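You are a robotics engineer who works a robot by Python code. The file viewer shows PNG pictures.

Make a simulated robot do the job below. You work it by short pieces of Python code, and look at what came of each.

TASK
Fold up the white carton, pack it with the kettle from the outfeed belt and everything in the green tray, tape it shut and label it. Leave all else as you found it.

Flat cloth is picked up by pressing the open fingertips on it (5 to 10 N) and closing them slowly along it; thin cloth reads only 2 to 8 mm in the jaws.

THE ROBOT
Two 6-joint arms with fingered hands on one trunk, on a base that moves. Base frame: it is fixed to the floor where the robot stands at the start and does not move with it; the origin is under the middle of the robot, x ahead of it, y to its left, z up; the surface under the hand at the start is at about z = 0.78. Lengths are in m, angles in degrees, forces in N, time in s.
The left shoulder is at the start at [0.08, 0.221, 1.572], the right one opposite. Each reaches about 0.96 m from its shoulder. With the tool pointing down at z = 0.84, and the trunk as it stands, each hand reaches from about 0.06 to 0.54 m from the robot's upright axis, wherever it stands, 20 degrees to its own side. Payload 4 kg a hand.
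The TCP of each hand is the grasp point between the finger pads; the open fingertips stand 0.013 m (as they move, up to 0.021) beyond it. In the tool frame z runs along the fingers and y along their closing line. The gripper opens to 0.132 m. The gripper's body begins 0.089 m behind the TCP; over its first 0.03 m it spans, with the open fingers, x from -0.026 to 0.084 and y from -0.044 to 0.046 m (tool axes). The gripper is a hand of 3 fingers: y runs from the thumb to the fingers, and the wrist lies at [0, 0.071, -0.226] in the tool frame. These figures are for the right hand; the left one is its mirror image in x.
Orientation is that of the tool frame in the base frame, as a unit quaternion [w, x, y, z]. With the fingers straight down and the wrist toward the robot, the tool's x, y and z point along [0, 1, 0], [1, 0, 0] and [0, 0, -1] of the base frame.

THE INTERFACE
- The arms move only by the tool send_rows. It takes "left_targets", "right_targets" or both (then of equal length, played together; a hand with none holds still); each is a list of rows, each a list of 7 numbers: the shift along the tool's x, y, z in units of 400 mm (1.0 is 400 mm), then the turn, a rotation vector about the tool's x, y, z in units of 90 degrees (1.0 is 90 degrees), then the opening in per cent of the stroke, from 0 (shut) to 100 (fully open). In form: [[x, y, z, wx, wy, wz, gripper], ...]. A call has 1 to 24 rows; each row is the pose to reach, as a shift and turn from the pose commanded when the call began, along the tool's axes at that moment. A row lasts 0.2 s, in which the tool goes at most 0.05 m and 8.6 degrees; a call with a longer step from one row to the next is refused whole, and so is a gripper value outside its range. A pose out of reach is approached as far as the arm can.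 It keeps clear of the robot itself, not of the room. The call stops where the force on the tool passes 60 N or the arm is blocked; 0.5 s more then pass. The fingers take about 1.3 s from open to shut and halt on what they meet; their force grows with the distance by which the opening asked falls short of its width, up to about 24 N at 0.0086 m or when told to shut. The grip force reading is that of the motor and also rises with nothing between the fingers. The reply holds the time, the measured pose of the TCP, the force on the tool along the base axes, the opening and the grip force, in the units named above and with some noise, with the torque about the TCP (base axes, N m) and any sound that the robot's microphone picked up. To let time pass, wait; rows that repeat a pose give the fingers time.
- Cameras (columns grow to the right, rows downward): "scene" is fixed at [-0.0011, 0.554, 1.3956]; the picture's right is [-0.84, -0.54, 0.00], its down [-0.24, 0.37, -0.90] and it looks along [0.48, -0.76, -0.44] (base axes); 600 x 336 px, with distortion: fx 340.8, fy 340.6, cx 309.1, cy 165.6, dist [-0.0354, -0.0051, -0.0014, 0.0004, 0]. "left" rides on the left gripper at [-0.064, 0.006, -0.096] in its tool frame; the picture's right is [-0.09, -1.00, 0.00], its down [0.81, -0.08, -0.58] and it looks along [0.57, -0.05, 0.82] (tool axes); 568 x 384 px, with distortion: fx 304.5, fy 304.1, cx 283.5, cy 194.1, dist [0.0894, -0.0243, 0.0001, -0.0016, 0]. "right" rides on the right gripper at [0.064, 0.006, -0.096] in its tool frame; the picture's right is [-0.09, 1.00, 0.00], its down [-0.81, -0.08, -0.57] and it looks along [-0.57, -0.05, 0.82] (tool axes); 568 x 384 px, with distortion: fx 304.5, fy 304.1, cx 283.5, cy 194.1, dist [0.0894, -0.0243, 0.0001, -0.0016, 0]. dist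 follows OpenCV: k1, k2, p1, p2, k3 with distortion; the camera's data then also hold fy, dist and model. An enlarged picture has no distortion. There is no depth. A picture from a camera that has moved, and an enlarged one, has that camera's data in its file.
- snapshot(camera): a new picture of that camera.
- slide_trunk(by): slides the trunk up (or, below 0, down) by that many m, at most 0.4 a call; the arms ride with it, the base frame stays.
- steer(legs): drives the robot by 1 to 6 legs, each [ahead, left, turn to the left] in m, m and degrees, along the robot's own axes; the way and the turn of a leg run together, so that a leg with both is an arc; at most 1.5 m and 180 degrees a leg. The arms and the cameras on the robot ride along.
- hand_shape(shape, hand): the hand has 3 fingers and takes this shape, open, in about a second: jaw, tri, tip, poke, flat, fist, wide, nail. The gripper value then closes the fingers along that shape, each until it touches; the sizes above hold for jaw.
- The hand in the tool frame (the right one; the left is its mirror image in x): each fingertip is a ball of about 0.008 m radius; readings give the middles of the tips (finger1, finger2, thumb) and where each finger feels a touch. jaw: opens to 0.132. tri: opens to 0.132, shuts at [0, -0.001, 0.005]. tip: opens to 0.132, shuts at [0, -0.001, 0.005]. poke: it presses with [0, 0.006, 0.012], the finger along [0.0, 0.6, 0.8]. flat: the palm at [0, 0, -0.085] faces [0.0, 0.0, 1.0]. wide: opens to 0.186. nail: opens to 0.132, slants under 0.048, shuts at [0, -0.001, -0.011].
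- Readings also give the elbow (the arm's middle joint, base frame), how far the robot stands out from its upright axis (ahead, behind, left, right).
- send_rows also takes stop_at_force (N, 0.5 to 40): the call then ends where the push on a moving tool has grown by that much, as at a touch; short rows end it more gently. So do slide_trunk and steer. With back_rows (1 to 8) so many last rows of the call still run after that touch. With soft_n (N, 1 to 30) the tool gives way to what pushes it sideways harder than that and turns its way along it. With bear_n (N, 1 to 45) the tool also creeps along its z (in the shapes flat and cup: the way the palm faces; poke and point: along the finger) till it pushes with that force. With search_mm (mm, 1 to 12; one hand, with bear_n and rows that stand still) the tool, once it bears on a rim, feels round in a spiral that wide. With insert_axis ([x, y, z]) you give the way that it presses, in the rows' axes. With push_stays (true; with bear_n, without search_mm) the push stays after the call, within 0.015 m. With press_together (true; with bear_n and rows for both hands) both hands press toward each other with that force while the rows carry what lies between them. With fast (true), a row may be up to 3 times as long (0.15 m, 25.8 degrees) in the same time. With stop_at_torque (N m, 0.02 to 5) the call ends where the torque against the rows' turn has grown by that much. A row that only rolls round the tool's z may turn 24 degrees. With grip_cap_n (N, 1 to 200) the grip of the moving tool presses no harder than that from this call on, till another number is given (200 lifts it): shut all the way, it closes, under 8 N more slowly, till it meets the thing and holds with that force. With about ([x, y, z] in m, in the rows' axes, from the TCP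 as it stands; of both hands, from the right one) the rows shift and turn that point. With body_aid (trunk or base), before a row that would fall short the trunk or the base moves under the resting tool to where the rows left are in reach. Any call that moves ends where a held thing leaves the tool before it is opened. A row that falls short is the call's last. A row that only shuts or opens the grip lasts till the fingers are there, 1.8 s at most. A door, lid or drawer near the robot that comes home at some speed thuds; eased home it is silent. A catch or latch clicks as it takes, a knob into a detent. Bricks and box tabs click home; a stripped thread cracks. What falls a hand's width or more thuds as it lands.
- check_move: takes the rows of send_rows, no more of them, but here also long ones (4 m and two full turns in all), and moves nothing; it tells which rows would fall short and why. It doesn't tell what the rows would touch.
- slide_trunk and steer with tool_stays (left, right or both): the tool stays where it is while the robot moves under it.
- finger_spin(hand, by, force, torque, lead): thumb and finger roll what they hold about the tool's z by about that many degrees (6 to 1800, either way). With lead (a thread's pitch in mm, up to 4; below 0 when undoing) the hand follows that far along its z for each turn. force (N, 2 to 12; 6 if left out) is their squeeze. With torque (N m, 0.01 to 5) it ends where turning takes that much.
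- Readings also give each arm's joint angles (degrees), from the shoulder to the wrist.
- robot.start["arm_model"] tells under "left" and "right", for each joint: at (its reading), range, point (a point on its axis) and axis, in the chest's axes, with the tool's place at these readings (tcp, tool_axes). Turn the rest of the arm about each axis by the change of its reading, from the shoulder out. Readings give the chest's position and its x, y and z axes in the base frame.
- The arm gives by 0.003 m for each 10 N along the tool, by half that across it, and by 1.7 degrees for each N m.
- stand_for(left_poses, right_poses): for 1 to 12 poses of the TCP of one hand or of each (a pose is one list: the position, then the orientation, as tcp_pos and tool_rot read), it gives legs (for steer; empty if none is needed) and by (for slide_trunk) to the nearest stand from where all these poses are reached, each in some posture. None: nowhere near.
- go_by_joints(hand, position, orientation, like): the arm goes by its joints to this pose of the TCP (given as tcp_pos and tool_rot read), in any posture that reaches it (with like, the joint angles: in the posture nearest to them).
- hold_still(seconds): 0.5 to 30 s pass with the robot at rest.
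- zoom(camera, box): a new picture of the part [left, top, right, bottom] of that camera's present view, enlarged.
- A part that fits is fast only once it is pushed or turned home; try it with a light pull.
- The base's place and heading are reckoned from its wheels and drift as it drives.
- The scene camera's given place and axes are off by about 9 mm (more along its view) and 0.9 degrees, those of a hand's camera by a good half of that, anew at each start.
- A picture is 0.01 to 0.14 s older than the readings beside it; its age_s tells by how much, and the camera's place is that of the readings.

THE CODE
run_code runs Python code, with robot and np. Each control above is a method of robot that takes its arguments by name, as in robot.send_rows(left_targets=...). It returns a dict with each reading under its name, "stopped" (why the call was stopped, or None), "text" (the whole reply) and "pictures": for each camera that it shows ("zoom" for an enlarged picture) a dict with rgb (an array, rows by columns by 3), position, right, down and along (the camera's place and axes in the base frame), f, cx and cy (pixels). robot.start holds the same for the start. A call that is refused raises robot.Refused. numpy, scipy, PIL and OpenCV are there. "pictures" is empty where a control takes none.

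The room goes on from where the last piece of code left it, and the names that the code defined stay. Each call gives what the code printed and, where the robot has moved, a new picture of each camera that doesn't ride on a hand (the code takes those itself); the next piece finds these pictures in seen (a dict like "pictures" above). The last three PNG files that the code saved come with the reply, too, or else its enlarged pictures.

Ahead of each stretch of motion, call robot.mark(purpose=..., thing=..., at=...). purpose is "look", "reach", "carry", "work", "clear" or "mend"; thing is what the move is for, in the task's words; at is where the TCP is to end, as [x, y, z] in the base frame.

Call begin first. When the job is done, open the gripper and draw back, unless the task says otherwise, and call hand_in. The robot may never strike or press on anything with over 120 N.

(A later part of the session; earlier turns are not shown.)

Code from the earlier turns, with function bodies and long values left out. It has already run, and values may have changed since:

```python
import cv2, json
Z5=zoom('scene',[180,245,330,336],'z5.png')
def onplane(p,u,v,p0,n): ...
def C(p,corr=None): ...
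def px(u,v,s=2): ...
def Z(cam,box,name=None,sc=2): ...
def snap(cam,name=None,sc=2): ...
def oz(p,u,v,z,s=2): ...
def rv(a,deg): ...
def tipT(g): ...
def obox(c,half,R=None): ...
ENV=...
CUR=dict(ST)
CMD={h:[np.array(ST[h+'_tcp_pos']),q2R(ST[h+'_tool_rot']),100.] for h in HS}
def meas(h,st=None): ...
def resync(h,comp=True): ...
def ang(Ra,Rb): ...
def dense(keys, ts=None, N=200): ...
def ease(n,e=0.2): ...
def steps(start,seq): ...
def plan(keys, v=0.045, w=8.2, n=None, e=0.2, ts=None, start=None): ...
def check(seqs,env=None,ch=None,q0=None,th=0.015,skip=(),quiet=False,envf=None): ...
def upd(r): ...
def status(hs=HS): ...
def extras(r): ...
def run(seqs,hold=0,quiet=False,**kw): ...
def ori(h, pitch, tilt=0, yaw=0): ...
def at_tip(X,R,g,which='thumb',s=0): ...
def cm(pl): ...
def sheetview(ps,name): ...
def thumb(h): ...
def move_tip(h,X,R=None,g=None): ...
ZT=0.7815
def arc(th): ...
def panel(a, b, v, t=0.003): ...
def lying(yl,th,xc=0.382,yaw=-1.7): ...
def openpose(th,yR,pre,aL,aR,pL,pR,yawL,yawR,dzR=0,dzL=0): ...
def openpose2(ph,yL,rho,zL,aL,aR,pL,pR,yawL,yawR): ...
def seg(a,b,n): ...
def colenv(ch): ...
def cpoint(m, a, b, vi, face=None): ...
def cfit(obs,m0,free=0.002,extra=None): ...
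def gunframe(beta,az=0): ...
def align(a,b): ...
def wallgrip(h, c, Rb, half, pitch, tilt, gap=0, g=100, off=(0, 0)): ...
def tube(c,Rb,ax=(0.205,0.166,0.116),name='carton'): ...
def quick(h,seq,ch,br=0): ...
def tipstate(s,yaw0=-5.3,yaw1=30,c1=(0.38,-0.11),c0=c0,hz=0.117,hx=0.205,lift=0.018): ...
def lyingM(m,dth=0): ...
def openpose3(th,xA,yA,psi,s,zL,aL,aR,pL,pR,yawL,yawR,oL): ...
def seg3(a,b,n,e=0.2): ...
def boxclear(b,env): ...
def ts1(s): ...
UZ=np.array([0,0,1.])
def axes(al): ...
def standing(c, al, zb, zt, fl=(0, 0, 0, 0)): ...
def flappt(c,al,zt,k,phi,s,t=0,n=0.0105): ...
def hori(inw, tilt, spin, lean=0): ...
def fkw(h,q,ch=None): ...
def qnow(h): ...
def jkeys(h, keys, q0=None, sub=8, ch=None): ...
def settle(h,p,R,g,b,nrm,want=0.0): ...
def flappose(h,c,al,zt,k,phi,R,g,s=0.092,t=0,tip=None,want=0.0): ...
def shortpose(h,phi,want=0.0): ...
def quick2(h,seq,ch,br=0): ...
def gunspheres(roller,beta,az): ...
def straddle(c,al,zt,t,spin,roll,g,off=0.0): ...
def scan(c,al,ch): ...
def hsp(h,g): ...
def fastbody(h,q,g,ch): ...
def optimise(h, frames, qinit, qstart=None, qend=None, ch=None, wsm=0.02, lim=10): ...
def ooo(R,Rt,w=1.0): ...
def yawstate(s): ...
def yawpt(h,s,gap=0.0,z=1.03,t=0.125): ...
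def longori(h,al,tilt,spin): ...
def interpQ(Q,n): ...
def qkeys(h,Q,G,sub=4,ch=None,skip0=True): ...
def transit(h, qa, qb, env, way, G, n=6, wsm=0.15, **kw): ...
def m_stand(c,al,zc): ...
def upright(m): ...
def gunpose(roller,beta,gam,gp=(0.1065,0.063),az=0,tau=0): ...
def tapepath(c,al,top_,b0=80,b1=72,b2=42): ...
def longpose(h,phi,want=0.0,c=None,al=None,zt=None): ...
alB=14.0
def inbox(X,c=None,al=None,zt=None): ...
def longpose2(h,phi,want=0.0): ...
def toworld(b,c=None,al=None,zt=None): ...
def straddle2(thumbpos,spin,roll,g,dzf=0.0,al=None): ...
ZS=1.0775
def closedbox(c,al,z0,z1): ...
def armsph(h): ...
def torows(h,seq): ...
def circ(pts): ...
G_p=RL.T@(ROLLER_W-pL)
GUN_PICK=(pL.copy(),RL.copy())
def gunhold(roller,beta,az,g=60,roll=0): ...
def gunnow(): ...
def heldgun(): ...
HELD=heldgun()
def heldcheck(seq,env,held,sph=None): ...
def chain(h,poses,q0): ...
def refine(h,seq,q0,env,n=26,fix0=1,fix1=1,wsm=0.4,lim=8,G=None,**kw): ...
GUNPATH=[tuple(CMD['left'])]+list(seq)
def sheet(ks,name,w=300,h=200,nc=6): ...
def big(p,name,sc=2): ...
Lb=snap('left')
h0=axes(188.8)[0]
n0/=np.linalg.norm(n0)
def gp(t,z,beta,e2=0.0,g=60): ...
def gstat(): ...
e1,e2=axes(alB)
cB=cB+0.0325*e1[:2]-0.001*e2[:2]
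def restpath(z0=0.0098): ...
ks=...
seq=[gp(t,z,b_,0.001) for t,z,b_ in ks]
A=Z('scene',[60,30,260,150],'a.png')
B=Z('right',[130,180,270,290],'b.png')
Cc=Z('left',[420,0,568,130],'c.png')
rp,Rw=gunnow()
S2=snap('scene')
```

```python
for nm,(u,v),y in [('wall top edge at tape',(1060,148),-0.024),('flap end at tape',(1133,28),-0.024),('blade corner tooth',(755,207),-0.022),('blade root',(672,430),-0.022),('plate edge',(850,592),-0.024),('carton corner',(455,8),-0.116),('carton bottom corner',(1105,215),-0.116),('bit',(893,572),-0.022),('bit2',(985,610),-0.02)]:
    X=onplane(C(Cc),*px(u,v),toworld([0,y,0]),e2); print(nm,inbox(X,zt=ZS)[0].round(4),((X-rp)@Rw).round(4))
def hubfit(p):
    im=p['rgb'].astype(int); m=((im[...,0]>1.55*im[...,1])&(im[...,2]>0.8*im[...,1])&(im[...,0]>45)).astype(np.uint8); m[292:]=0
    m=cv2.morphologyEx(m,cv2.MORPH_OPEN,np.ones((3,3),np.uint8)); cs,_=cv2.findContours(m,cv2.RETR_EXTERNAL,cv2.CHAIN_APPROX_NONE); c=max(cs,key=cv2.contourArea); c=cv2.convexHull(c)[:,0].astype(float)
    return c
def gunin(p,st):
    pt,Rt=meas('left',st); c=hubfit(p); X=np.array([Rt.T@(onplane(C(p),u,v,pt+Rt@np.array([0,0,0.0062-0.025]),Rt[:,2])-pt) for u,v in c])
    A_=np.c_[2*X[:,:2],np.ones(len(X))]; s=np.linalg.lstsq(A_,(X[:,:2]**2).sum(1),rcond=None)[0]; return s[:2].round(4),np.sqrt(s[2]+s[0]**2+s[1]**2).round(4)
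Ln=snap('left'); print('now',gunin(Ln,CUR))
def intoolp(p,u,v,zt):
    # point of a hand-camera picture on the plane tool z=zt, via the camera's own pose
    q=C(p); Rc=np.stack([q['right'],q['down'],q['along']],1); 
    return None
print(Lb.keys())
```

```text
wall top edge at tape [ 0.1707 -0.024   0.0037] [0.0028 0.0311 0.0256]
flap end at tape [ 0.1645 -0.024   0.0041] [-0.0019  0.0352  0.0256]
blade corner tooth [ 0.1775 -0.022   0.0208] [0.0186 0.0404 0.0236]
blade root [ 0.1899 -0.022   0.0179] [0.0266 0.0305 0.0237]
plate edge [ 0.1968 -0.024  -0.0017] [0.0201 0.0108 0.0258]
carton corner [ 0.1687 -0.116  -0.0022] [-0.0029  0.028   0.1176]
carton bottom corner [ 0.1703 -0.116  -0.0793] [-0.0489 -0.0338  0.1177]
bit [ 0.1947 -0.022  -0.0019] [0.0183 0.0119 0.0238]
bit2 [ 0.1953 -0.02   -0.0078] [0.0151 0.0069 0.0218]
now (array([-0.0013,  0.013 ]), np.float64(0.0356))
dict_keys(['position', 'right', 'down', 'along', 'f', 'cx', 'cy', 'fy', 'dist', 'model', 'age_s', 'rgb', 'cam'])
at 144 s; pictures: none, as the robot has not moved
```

```python
resync('left',comp=False); resync('right'); pr,Rr,gr=CMD['right']; pR=(pr+np.array([0,0,-0.005]),Rr,gr)
ENV['wall']=obox([0.85+0.065,0,1.25],[0.065,2,1.25],rv(UZ,-1.9))
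rp,Rw=gunnow(); act=rp+e1*(-0.005)+UZ*0.016
p,R,g=CMD['left']; seq=[]
for db,dz in [(1.5,0.001),(3.5,0.002),(5,0.003),(5,0.003),(5,0.003)]:
    Q_=rv(e2,-db); seq.append((act+Q_@(p-act)+UZ*dz-e1*0.0,Q_@R,g))
robot.mark(purpose='mend',thing='tape gun: ease it off the far edge and the wall',at=[float(x) for x in seq[-1][0]])
r=run({'left':seq,'right':[pR]*len(seq)}); gstat(); print(CUR['left_fingertips'],CUR['left_mean force'])
B=Z('right',[130,180,270,290],'b.png'); Cc=Z('left',[420,0,568,130],'c.png'); print(gunin(snap('left'),CUR))
```

```text
>> left_mean force: [4.1, 1.24, 6.61]
  >> left_touch: [[-0.01, 0.0618, 0.0027], [0.0107, 0.0624, 0.0035], [0.0007, -0.0429, 0.0047]]
  >> right_mean force: [-2.95, -0.38, 15.4]
  >> right_touch: [[0.0163, 0.0523, 0.0137], -, [0.0051, -0.054, 0.013]]
  >> stops so far: 1, the hardest at 62 N
t 145.0
l tcp [0.6647 0.0257 1.1737] err [-0.4  1.5 -0.1] 0.4 deg F [4.3, 2.0, 6.7] T [-0.2, 0.19, 0.06] w 0.0943 gf 23.8 q [2, 24, 72, 49, -86, -76]
r tcp [ 0.524  -0.1002  1.0952] err [ 1.6 -0.7  5.6] 0.3 deg F [-3.4, -0.9, 15.8] T [0.03, 0.13, 0.02] w 0.0813 gf 0.1 q [6, -3, 109, 36, -62, -160]
roller [ 0.1881  0.003  -0.0189] beta 42.5 F box [4.7 0.9 6.7] T [-0.2, 0.19, 0.06] | right F box [-3.5 -0.1 15.8]
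[[-0.0119, 0.0672, 0.0036], [0.0111, 0.0671, 0.0025], [0.0001, -0.0497, 0.0051]] [4.1, 1.24, 6.61]
(array([-0.0002,  0.011 ]), np.float64(0.0357))
at 145 s; pictures: scene, b.png, c.png
```

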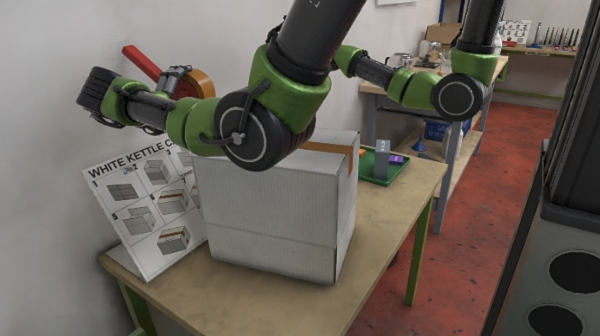

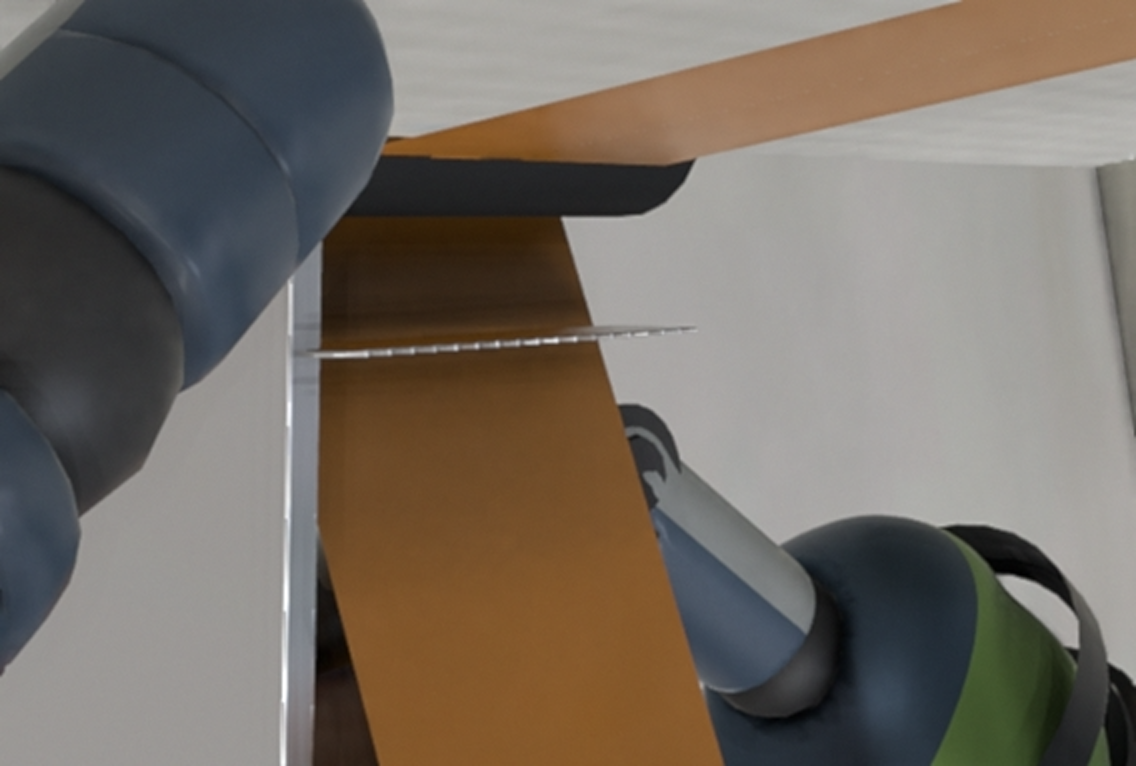

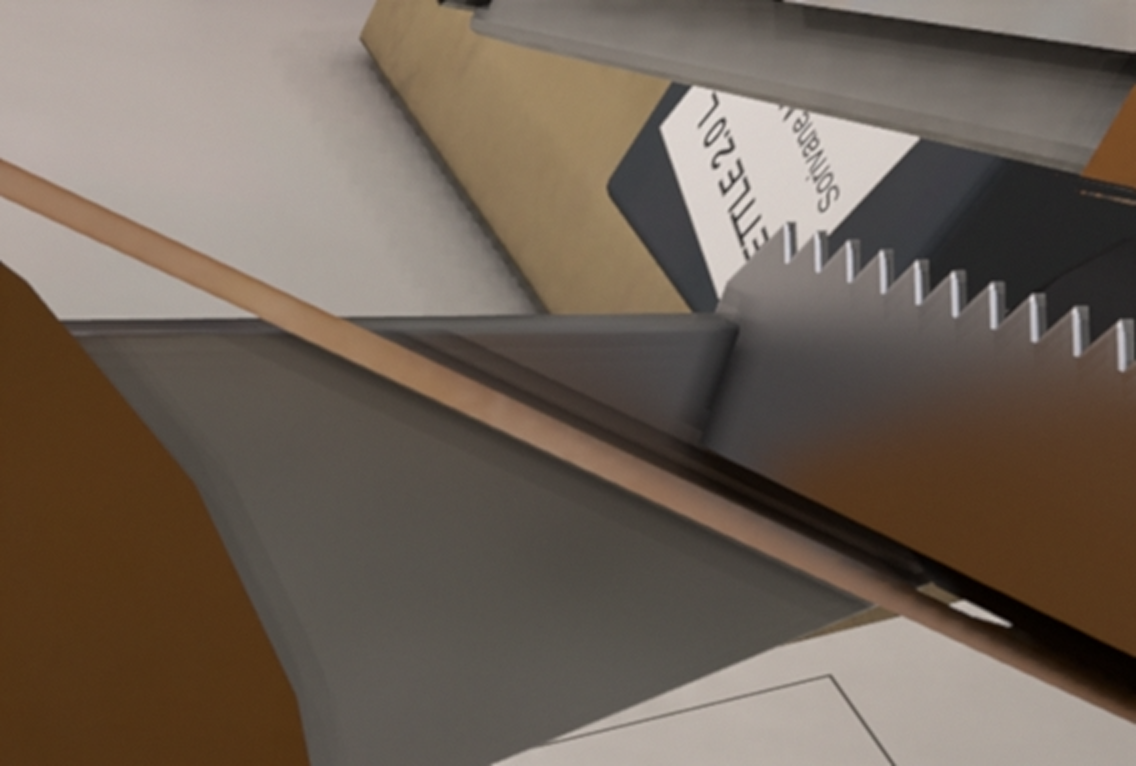

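```python
p,R,g=CMD['left']
seq=[(p+e1*dt+UZ*dz,R,g) for dt,dz in [(0.002,0.002),(0.005,0.003),(0.008,0.003),(0.008,0.003),(0.008,0.003)]]
robot.mark(purpose='mend',thing='tape gun: free its head from the far edge',at=[float(x) for x in seq[-1][0]])
r=run({'left':seq}); gstat(); print(CUR['left_fingertips'],CUR['left_mean force'])
B=Z('right',[130,180,270,290],'b.png'); Cc=Z('left',[420,0,568,130],'c.png'); print(gunin(snap('left'),CUR))
```

```text
>> left_mean force: [0.24, 0.27, -4.42]
  >> left_touch: [[-0.01, 0.058, 0.004], [0.0111, 0.0568, 0.0035], [0.0006, -0.0479, 0.0034]]
  >> right_mean force: [-4.72, -0.36, 16.18]
  >> right_touch: [[0.0166, 0.052, 0.0139], -, [0.0048, -0.0548, 0.0139]]
  >> stops so far: 1, the hardest at 62 N
t 146.4
l tcp [0.671  0.026  1.1743] err [-1.9 -0.2 -2.5] 0.7 deg F [0.0, 0.7, -3.4] T [-0.01, 0.08, 0.01] w 0.0964 gf 24.0 q [2, 25, 70, 49, -86, -76]
roller [ 0.1953  0.0034 -0.0187] beta 43.0 F box [ 0.2  0.7 -3.4] T [-0.01, 0.08, 0.01] | right F box [-4.6  1.5 16.8]
[[-0.0119, 0.063, 0.0045], [0.0114, 0.0616, 0.0039], [0.0003, -0.0543, 0.0039]] [0.24, 0.27, -4.42]
(array([0.   , 0.005]), np.float64(0.0348))
at 146 s; pictures: scene, b.png, c.png
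```

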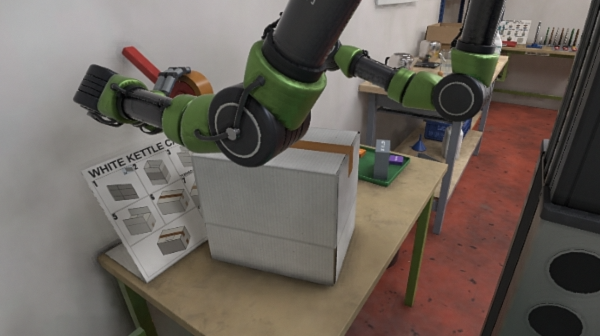

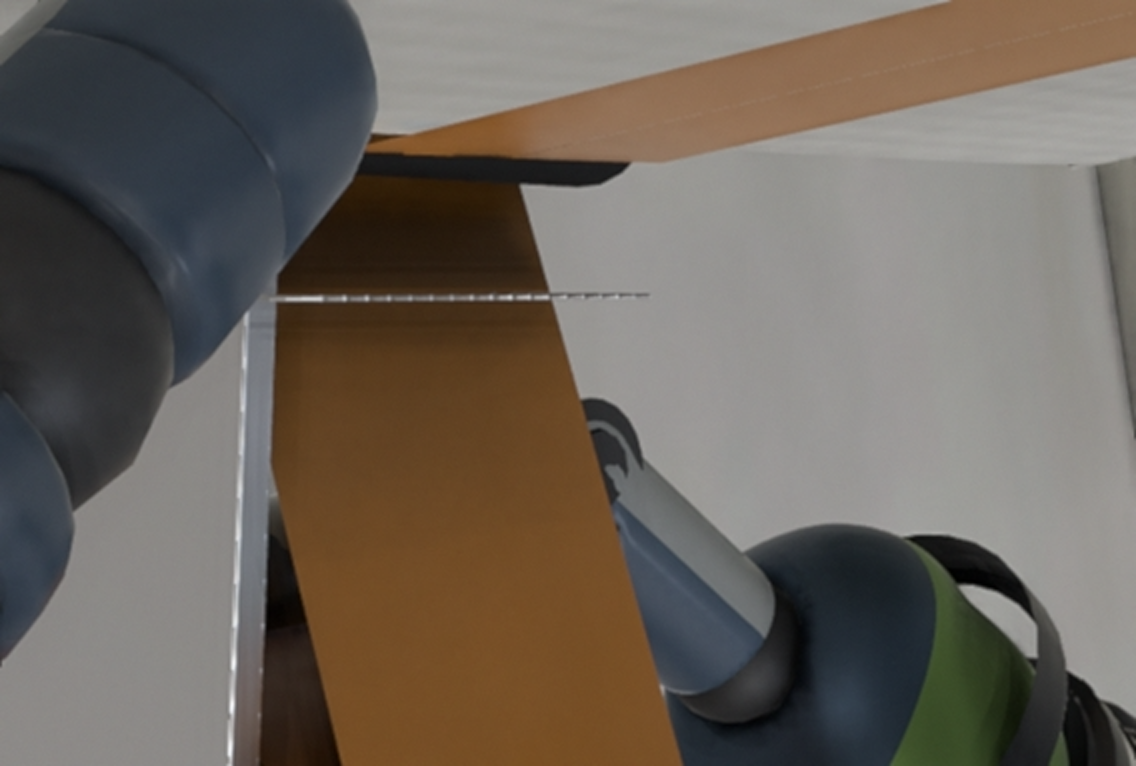

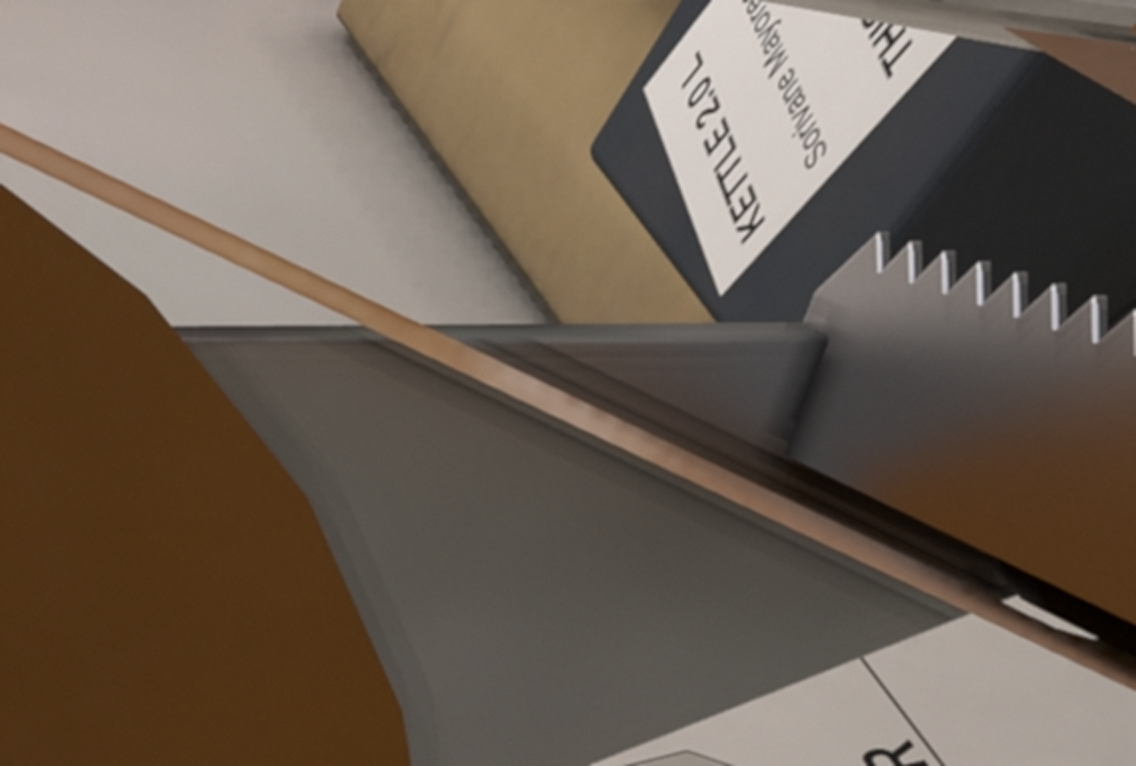

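```python
resync('left',comp=False)
G_p=G_p+np.array([0.0007,0.002,0]); 
p,R,g=CMD['left']
seq=[(p+e1*dt+UZ*dz,R,g) for dt,dz in [(-0.001,-0.004),(-0.002,-0.007),(-0.003,-0.008),(-0.003,-0.008),(-0.003,-0.008),(-0.003,-0.008),(-0.003,-0.008)]]
robot.mark(purpose='work',thing='tape on the carton bottom: roller onto the far end wall',at=[float(x) for x in seq[-1][0]-e1*0.008])
r=run({'left':seq},bear_n=4,insert_axis=[float(x) for x in R.T@(-e1)]); gstat(); print(CUR['left_fingertips'],CUR['left_mean force'])
B=Z('right',[130,180,270,290],'b.png'); Cc=Z('left',[420,0,568,130],'c.png'); print(gunin(snap('left'),CUR))
```

```text
>> left_mean force: [1.65, 0.1, -4.25]
  >> left_touch: [[-0.0099, 0.0581, 0.0042], [0.0116, 0.0577, 0.0044], [0.0009, -0.0485, 0.0038]]
  >> right_mean force: [-4.99, 0.04, 16.36]
  >> right_touch: [[0.0159, 0.0517, 0.0137], -, [0.0054, -0.0559, 0.0126]]
  >> stops so far: 1, the hardest at 62 N
t 148.1
l tcp [0.6626 0.024  1.166 ] err [ 0.4  0.2 -0.6] 0.0 deg F [2.4, 0.9, -4.3] T [0.1, -0.24, -0.03] w 0.0959 gf 23.9 q [2, 24, 72, 49, -86, -77]
roller [ 0.1885  0.0033 -0.0254] beta 43.5 F box [ 2.5  0.3 -4.3] T [0.1, -0.24, -0.03] | right F box [-5.4  1.5 17. ]
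[[-0.0119, 0.063, 0.0045], [0.0114, 0.0616, 0.0039], [0.0003, -0.0543, 0.0039]] [1.65, 0.1, -4.25]
(array([-0.0002,  0.0059]), np.float64(0.0352))
at 148 s; pictures: scene, b.png, c.png
```

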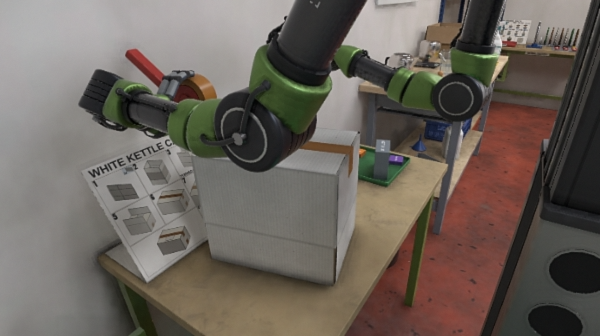

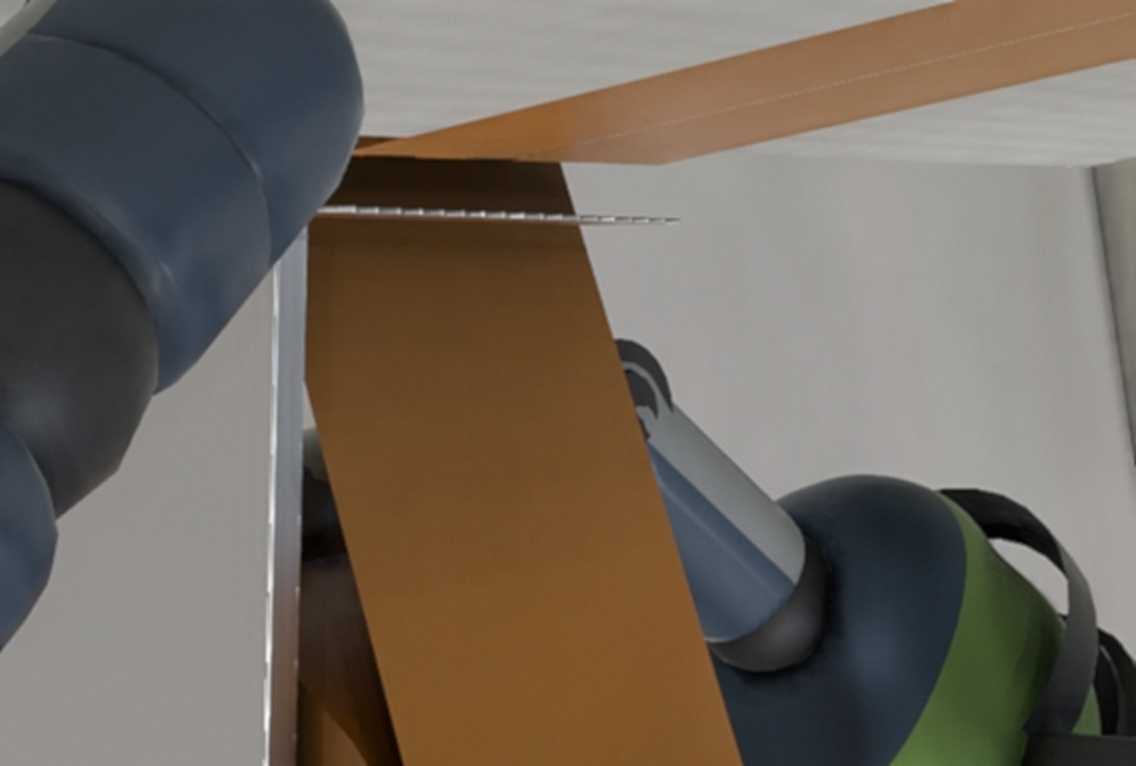

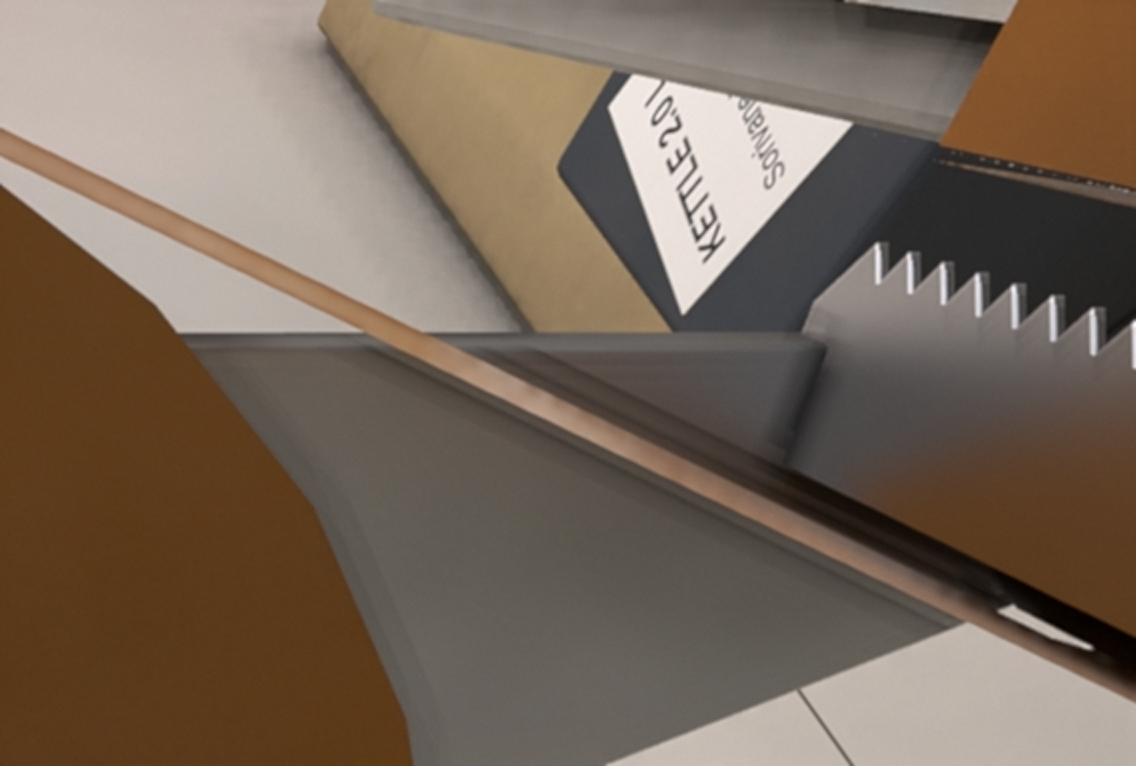

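```python
p,R,g=CMD['left']
seq=[(p+UZ*dz,R,g) for dz in (-0.002,-0.006,-0.011,-0.016,-0.021,-0.026,-0.031,-0.035,-0.038,-0.039)]
robot.mark(purpose='work',thing='tape on the carton bottom: down the far end wall',at=[float(x) for x in seq[-1][0]])
r=run({'left':seq},bear_n=3,insert_axis=[float(x) for x in R.T@(-e1)]); gstat(); print(CUR['left_fingertips'],CUR['left_mean force'])
Cc=Z('left',[420,0,568,130],'c.png'); Ln=snap('left','a.png'); print(gunin(Ln,CUR))
```

```text
>> left_touch: [[-0.0099, 0.058, 0.0042], [0.0113, 0.0568, 0.0046], [0.0013, -0.0474, 0.0042]]
  >> right_touch: [[0.0157, 0.052, 0.014], -, [0.0041, -0.0562, 0.0134]]
  >> heard: rip
  >> stops so far: 1, the hardest at 62 N
t 150.4
l tcp [0.6642 0.0245 1.1269] err [ 0.5  0.1 -0.4] 0.0 deg F [3.2, 0.9, -2.5] T [0.11, -0.21, 0.02] w 0.0962 gf 23.9 q [2, 24, 64, 49, -81, -82]
roller [ 0.19    0.0034 -0.0644] beta 43.5 F box [ 3.3  0.1 -2.5] T [0.11, -0.21, 0.02] | right F box [-4.3  1.5 16.6]
[[-0.0119, 0.063, 0.0045], [0.0114, 0.0616, 0.0039], [-0.0001, -0.0527, 0.0046]] [1.65, 0.1, -4.25]
(array([-0.0029,  0.0068]), np.float64(0.0347))
at 150 s; pictures: scene, c.png, a.png
```

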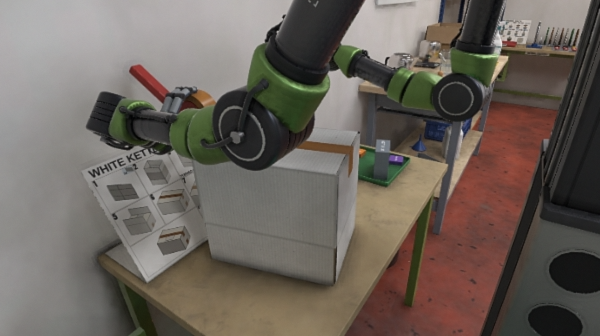

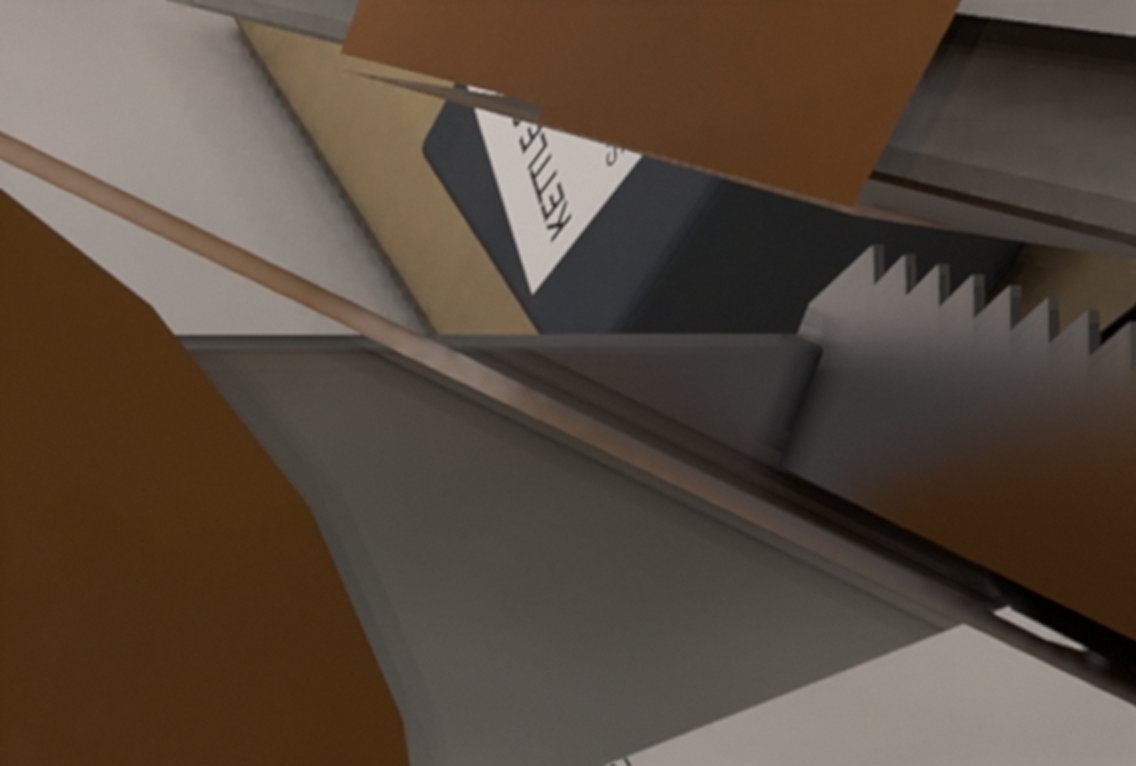

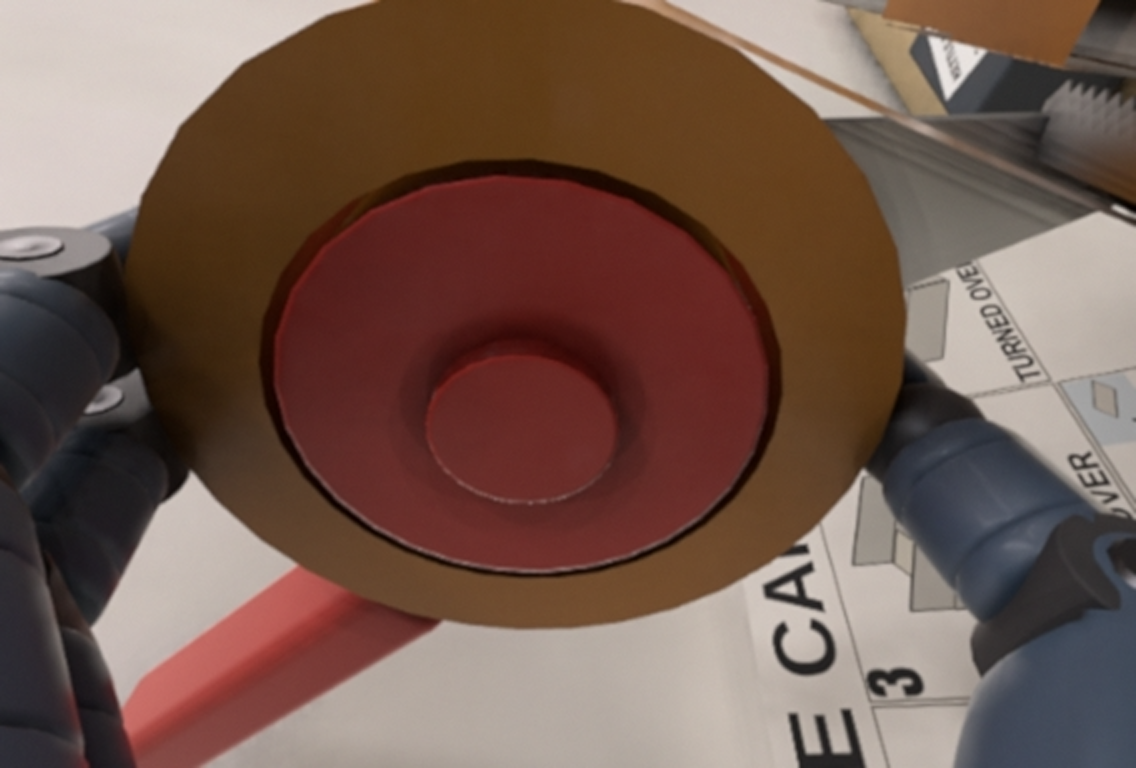

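```python
for nm,(u,v),y in [('top cell end R',(342,52),-0.028),('top cell end L',(855,207),0.020),('wall cell start',(345,72),-0.028),('wall cell end',(541,104),-0.028),('strip start',(540,120),-0.028),('blade tooth',(876,246),-0.022),('flap end at tape L',(958,15),0.020),('ledge edge L',(885,150),0.020),('dark line',(872,175),0.020)]:
    X=onplane(C(Cc),*px(u,v),toworld([0,y,0]),e2); print(nm,inbox(X,zt=ZS)[0].round(4))
print('cam',inbox(C(Cc)['position'],zt=ZS))
D=Z('left',[430,0,510,54],'a.png'); D2=Z('left',[490,10,568,63],'b.png')
```

```text
top cell end R [ 0.1697 -0.028   0.0009]
top cell end L [0.1707 0.02   0.0008]
wall cell start [ 0.1707 -0.028   0.0003]
wall cell end [ 0.1708 -0.028  -0.0123]
strip start [ 0.1716 -0.028  -0.0126]
blade tooth [ 0.1751 -0.022  -0.0327]
flap end at tape L [0.1643 0.02   0.0007]
ledge edge L [0.1687 0.02   0.0008]
dark line [0.1696 0.02   0.0008]
cam [[0.166  0.0985 0.0588]]
at 150 s; pictures: a.png, b.png
```

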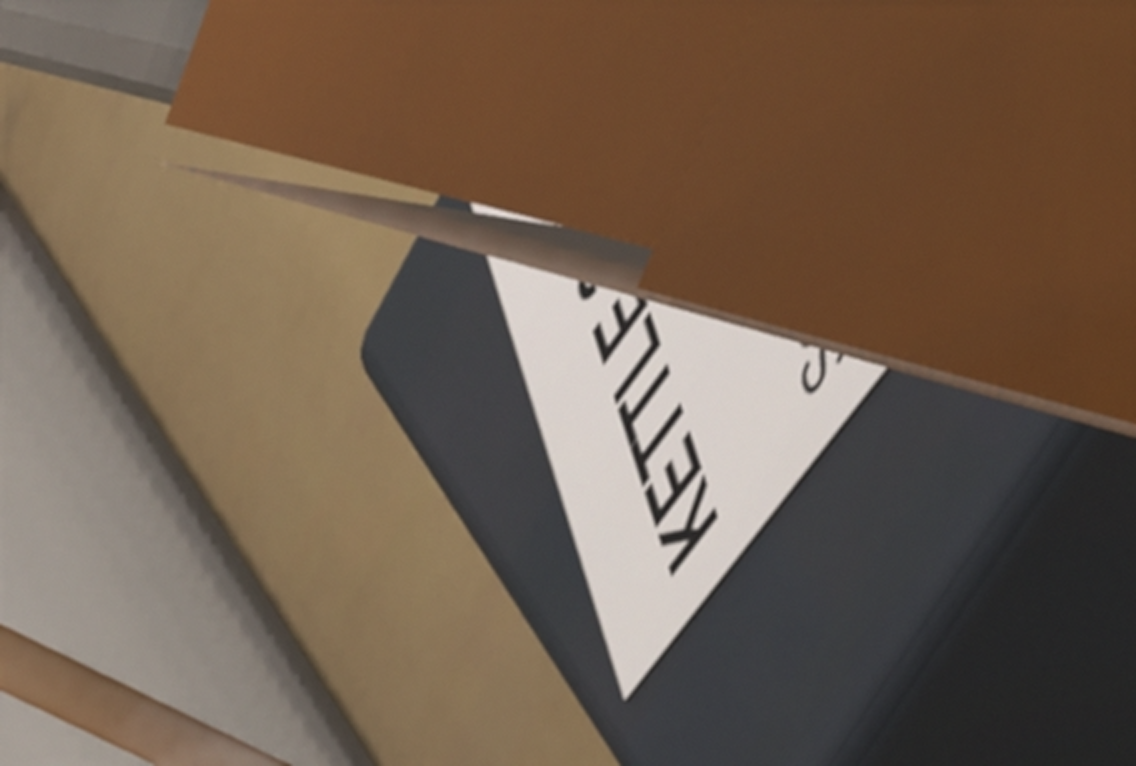

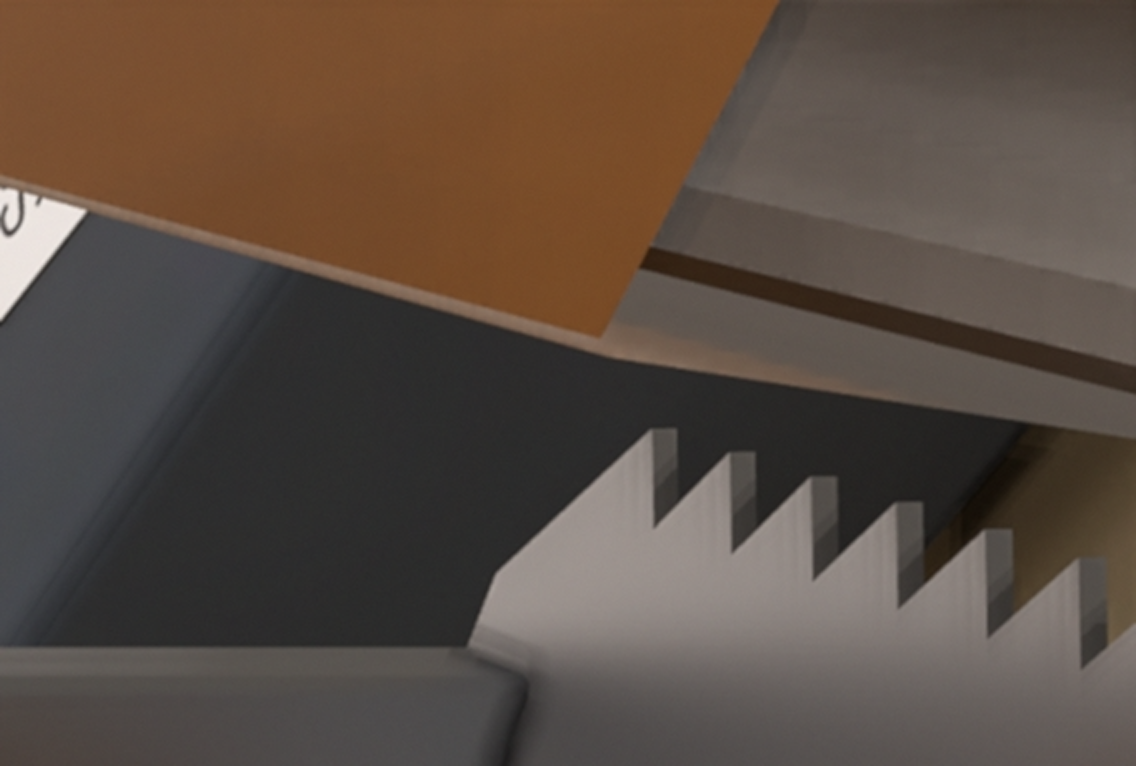

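```python
for nm,p_,(u,v),y in [('L0',D2,(620,358),0.020),('L1',D2,(880,400),0.020),('L2',D2,(1130,437),0.020),('R0',D,(165,163),-0.028),('R1',D,(440,206),-0.028),('R2',D,(560,228),-0.028),('tooth1',D2,(653,430),-0.022),('tooth6',D2,(1080,560),-0.002),('wallL',D2,(645,268),0.021),('wallL2',D2,(1130,392),0.04)]:
    X=onplane(C(p_),*px(u,v),toworld([0,y,0]),e2); print(nm,inbox(X,zt=ZS)[0].round(4))
```

```text
L0 [0.171  0.02   0.0004]
L1 [ 0.171   0.02   -0.0041]
L2 [ 0.171   0.02   -0.0085]
R0 [ 0.1706 -0.028   0.0006]
R1 [ 0.1707 -0.028  -0.0067]
R2 [ 0.1707 -0.028  -0.0099]
tooth1 [ 0.1751 -0.022  -0.0325]
tooth6 [ 0.1747 -0.002  -0.0278]
wallL [0.1697 0.021  0.0015]
wallL2 [0.1693 0.04   0.009 ]
at 150 s; pictures: none, as the robot has not moved
```

```python
p,R,g=CMD['left']; act=toworld([0.183,0,-0.059],zt=ZS); seq=[]
for db in (3,7,11,14):
    Q_=rv(e2,-db); seq.append((act+Q_@(p-act)-e1*0.001,Q_@R,g))
tooth=act+Q_@(toworld([0.175,0,-0.0315],zt=ZS)-act); p1,R1_,_=seq[-1]; print(inbox(tooth,zt=ZS))
for db in (4,9,14,17,17):
    Q_=rv(e2,-db); seq.append((tooth+Q_@(p1-tooth),Q_@R1_,g))
check({'left':seq},env={**{k:ENV[k] for k in ('table','column','wall','sheet')},**closedbox(cB,alB,ZT,ZS)},th=0.03); heldcheck(seq,{**{k:ENV[k] for k in('wall','sheet')}},HELD,armsph('right'))
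print('roll bottom',[round(float(k[0][2]-0.053-ZS),3) for k in seq])
robot.mark(purpose='work',thing='cut the tape with the blade',at=[float(x) for x in seq[-1][0]])
r=run({'left':seq}); gstat()
Cc=Z('left',[420,0,568,130],'c.png'); Ln=snap('left','a.png'); B=Z('right',[130,180,270,290],'b.png')
```

```text
[[ 0.1686 -0.     -0.0343]]
left 9 rows; margin (np.float64(35.3), 'J6', 0) ikerr 0.0001 dq 4 end [0, 10, 85, 48, -64, -100] {'carton': (0.012, 'cam', 8)}
held {'wall': (0.035, 0), 'sheet': (0.108, 8), 'arm': (0.073, 8)}
roll bottom [-0.001, 0.001, 0.003, 0.003, 0.005, 0.006, 0.007, 0.007, 0.007]
  >> left_touch: [[-0.0104, 0.0567, 0.0032], [0.0099, 0.0586, 0.004], [0.0009, -0.0472, 0.0057]]
  >> right_touch: [[0.0161, 0.0511, 0.0137], -, [0.0052, -0.055, 0.0128]]
  >> heard: rip, snap
  >> stops so far: 1, the hardest at 62 N
t 152.5
l tcp [0.6113 0.0106 1.1402] err [ 2.1 -0.2  2.5] 0.8 deg F [8.9, 3.0, 2.2] T [0.23, -0.58, 0.06] w 0.0966 gf 24.0 q [0, 9, 87, 47, -63, -99]
roller [ 0.2002  0.0029 -0.0521] beta 75.1 F box [9.4 0.8 2.2] T [0.23, -0.58, 0.06] | right F box [-5.1  0.2 16.4]
at 152 s; pictures: scene, c.png, a.png, b.png
```

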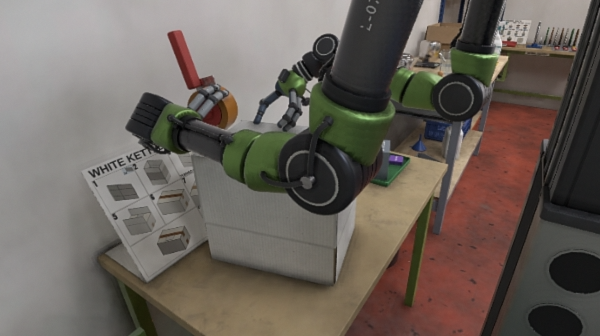

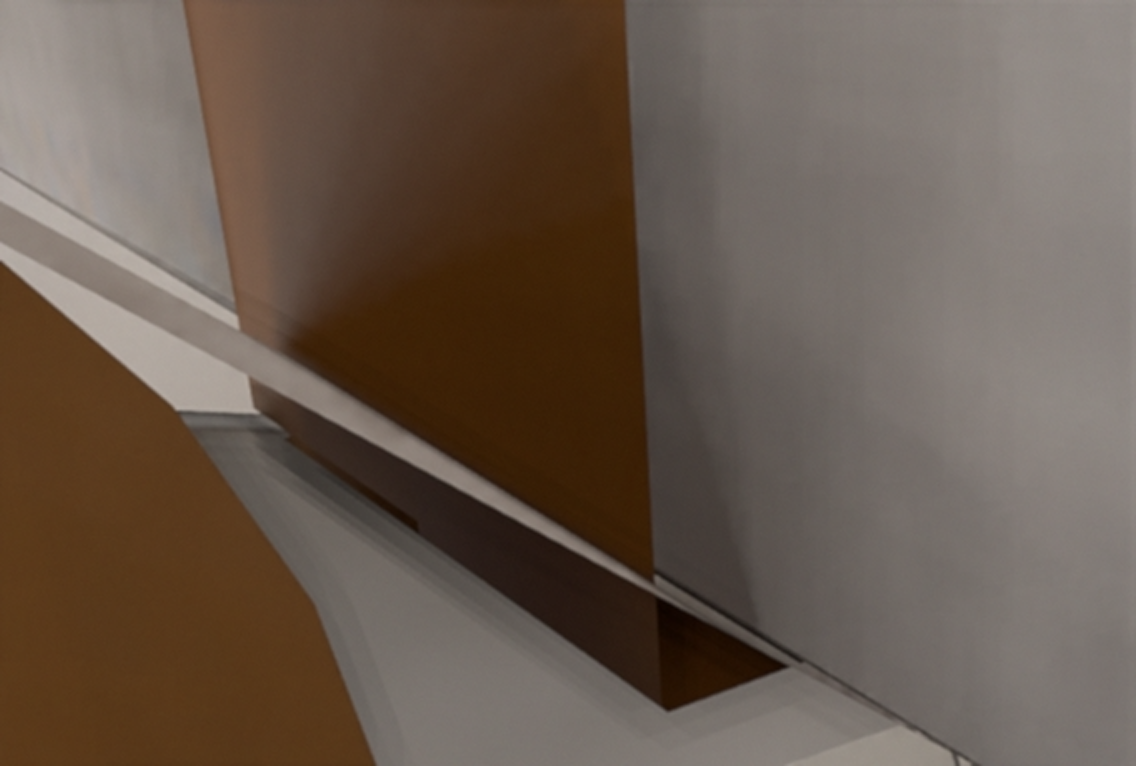

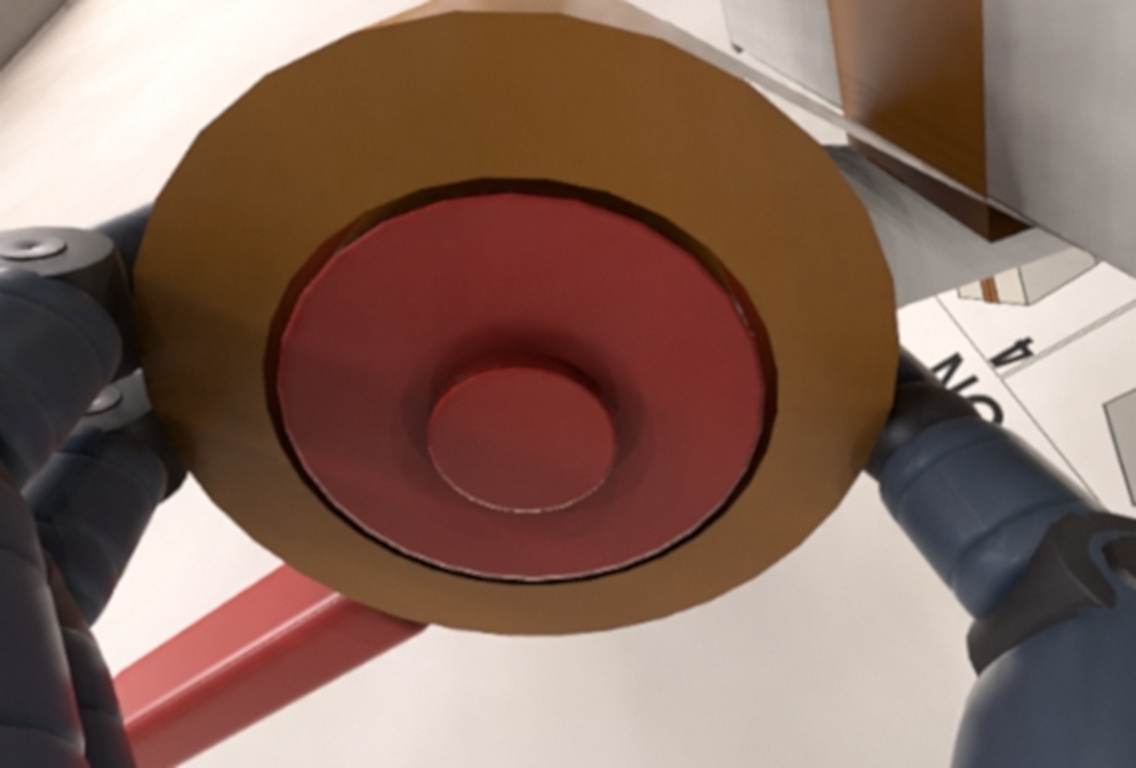

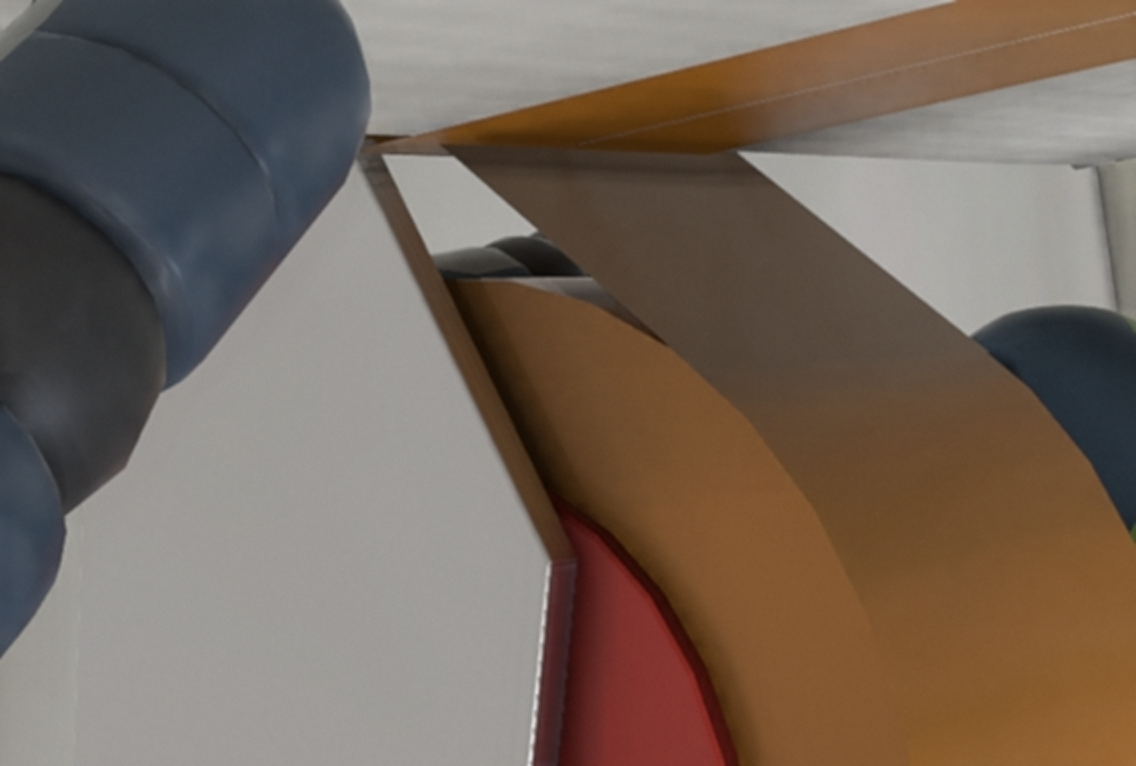

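```python
p,R,g=CMD['left']; pr,Rr,gr=CMD['right']
Q_=rv(e2,6)
kl=[(p+e1*0.012+UZ*0.004,R,g),(p+e1*0.03+UZ*0.035,Q_@R,g),(p+e1*0.028+e2*0.02+UZ*0.085,Q_@R,g)]
pl=plan({'left':kl,'right':[(pr+UZ*0.012,Rr,gr),(pr+UZ*0.03-e2*0.02,Rr,gr)]},v=0.025,w=4)
check(pl,env={**{k:ENV[k] for k in ('table','column','wall','sheet')}},th=0.03); heldcheck(pl['left'],{k:ENV[k] for k in('wall','sheet')},HELD,armsph('right'))
robot.mark(purpose='clear',thing='tape gun and right hand off the taped bottom',at=[float(x) for x in kl[-1][0]])
r=run(pl); gstat()
Ln=snap('left','a.png'); print(gunin(Ln,CUR)); B=snap('right','b.png'); Cc=Z('left',[420,0,568,130],'c.png')
print(type(GUNPATH),len(GUNPATH),GUN_PICK)
```

```text
left 6 rows; margin (np.float64(36.2), 'J6', 5) ikerr 0.0000 dq 4 end [3, 15, 92, 46, -79, -87] {}
right 6 rows; margin (np.float64(12.4), 'J7', 0) ikerr 0.0001 dq 1 end [8, -1, 110, 36, -67, -159] {}
held {'wall': (0.106, 2), 'sheet': (0.1, 0), 'arm': (0.077, 0)}
  >> left_touch: [[-0.0101, 0.0576, 0.0045], [0.0109, 0.0585, 0.0035], [0.0007, -0.0481, 0.0051]]
  >> stops so far: 1, the hardest at 62 N
t 154.2
l tcp [0.6323 0.0343 1.221 ] err [ 0.8 -2.6 -1.7] 0.8 deg F [-0.6, -0.7, -4.2] T [-0.01, 0.02, 0.0] w 0.0966 gf 24.0 q [3, 15, 94, 45, -79, -86]
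r tcp [ 0.528  -0.1191  1.1196] err [ 0.8 -0.2 -0. ] 0.2 deg F [0.2, -0.5, 0.2] T [0.03, 0.05, 0.06] w 0.0824 gf 0.1 q [8, -2, 111, 37, -67, -159]
roller [0.2112 0.0213 0.0257] beta 67.7 F box [-0.8 -0.5 -4.2] T [-0.01, 0.02, 0.0] | right F box [ 0.1 -0.5  0.2]
(array([0.0029, 0.0058]), np.float64(0.0356))
<class 'list'> 42 (array([0.4249, 0.2148, 0.8152]), array([[-0.5878, -0.809 , -0.    ],
       [-0.809 ,  0.5878,  0.0045],
       [-0.0036,  0.0027, -1.    ]]))
at 154 s; pictures: scene, a.png, b.png, c.png
```

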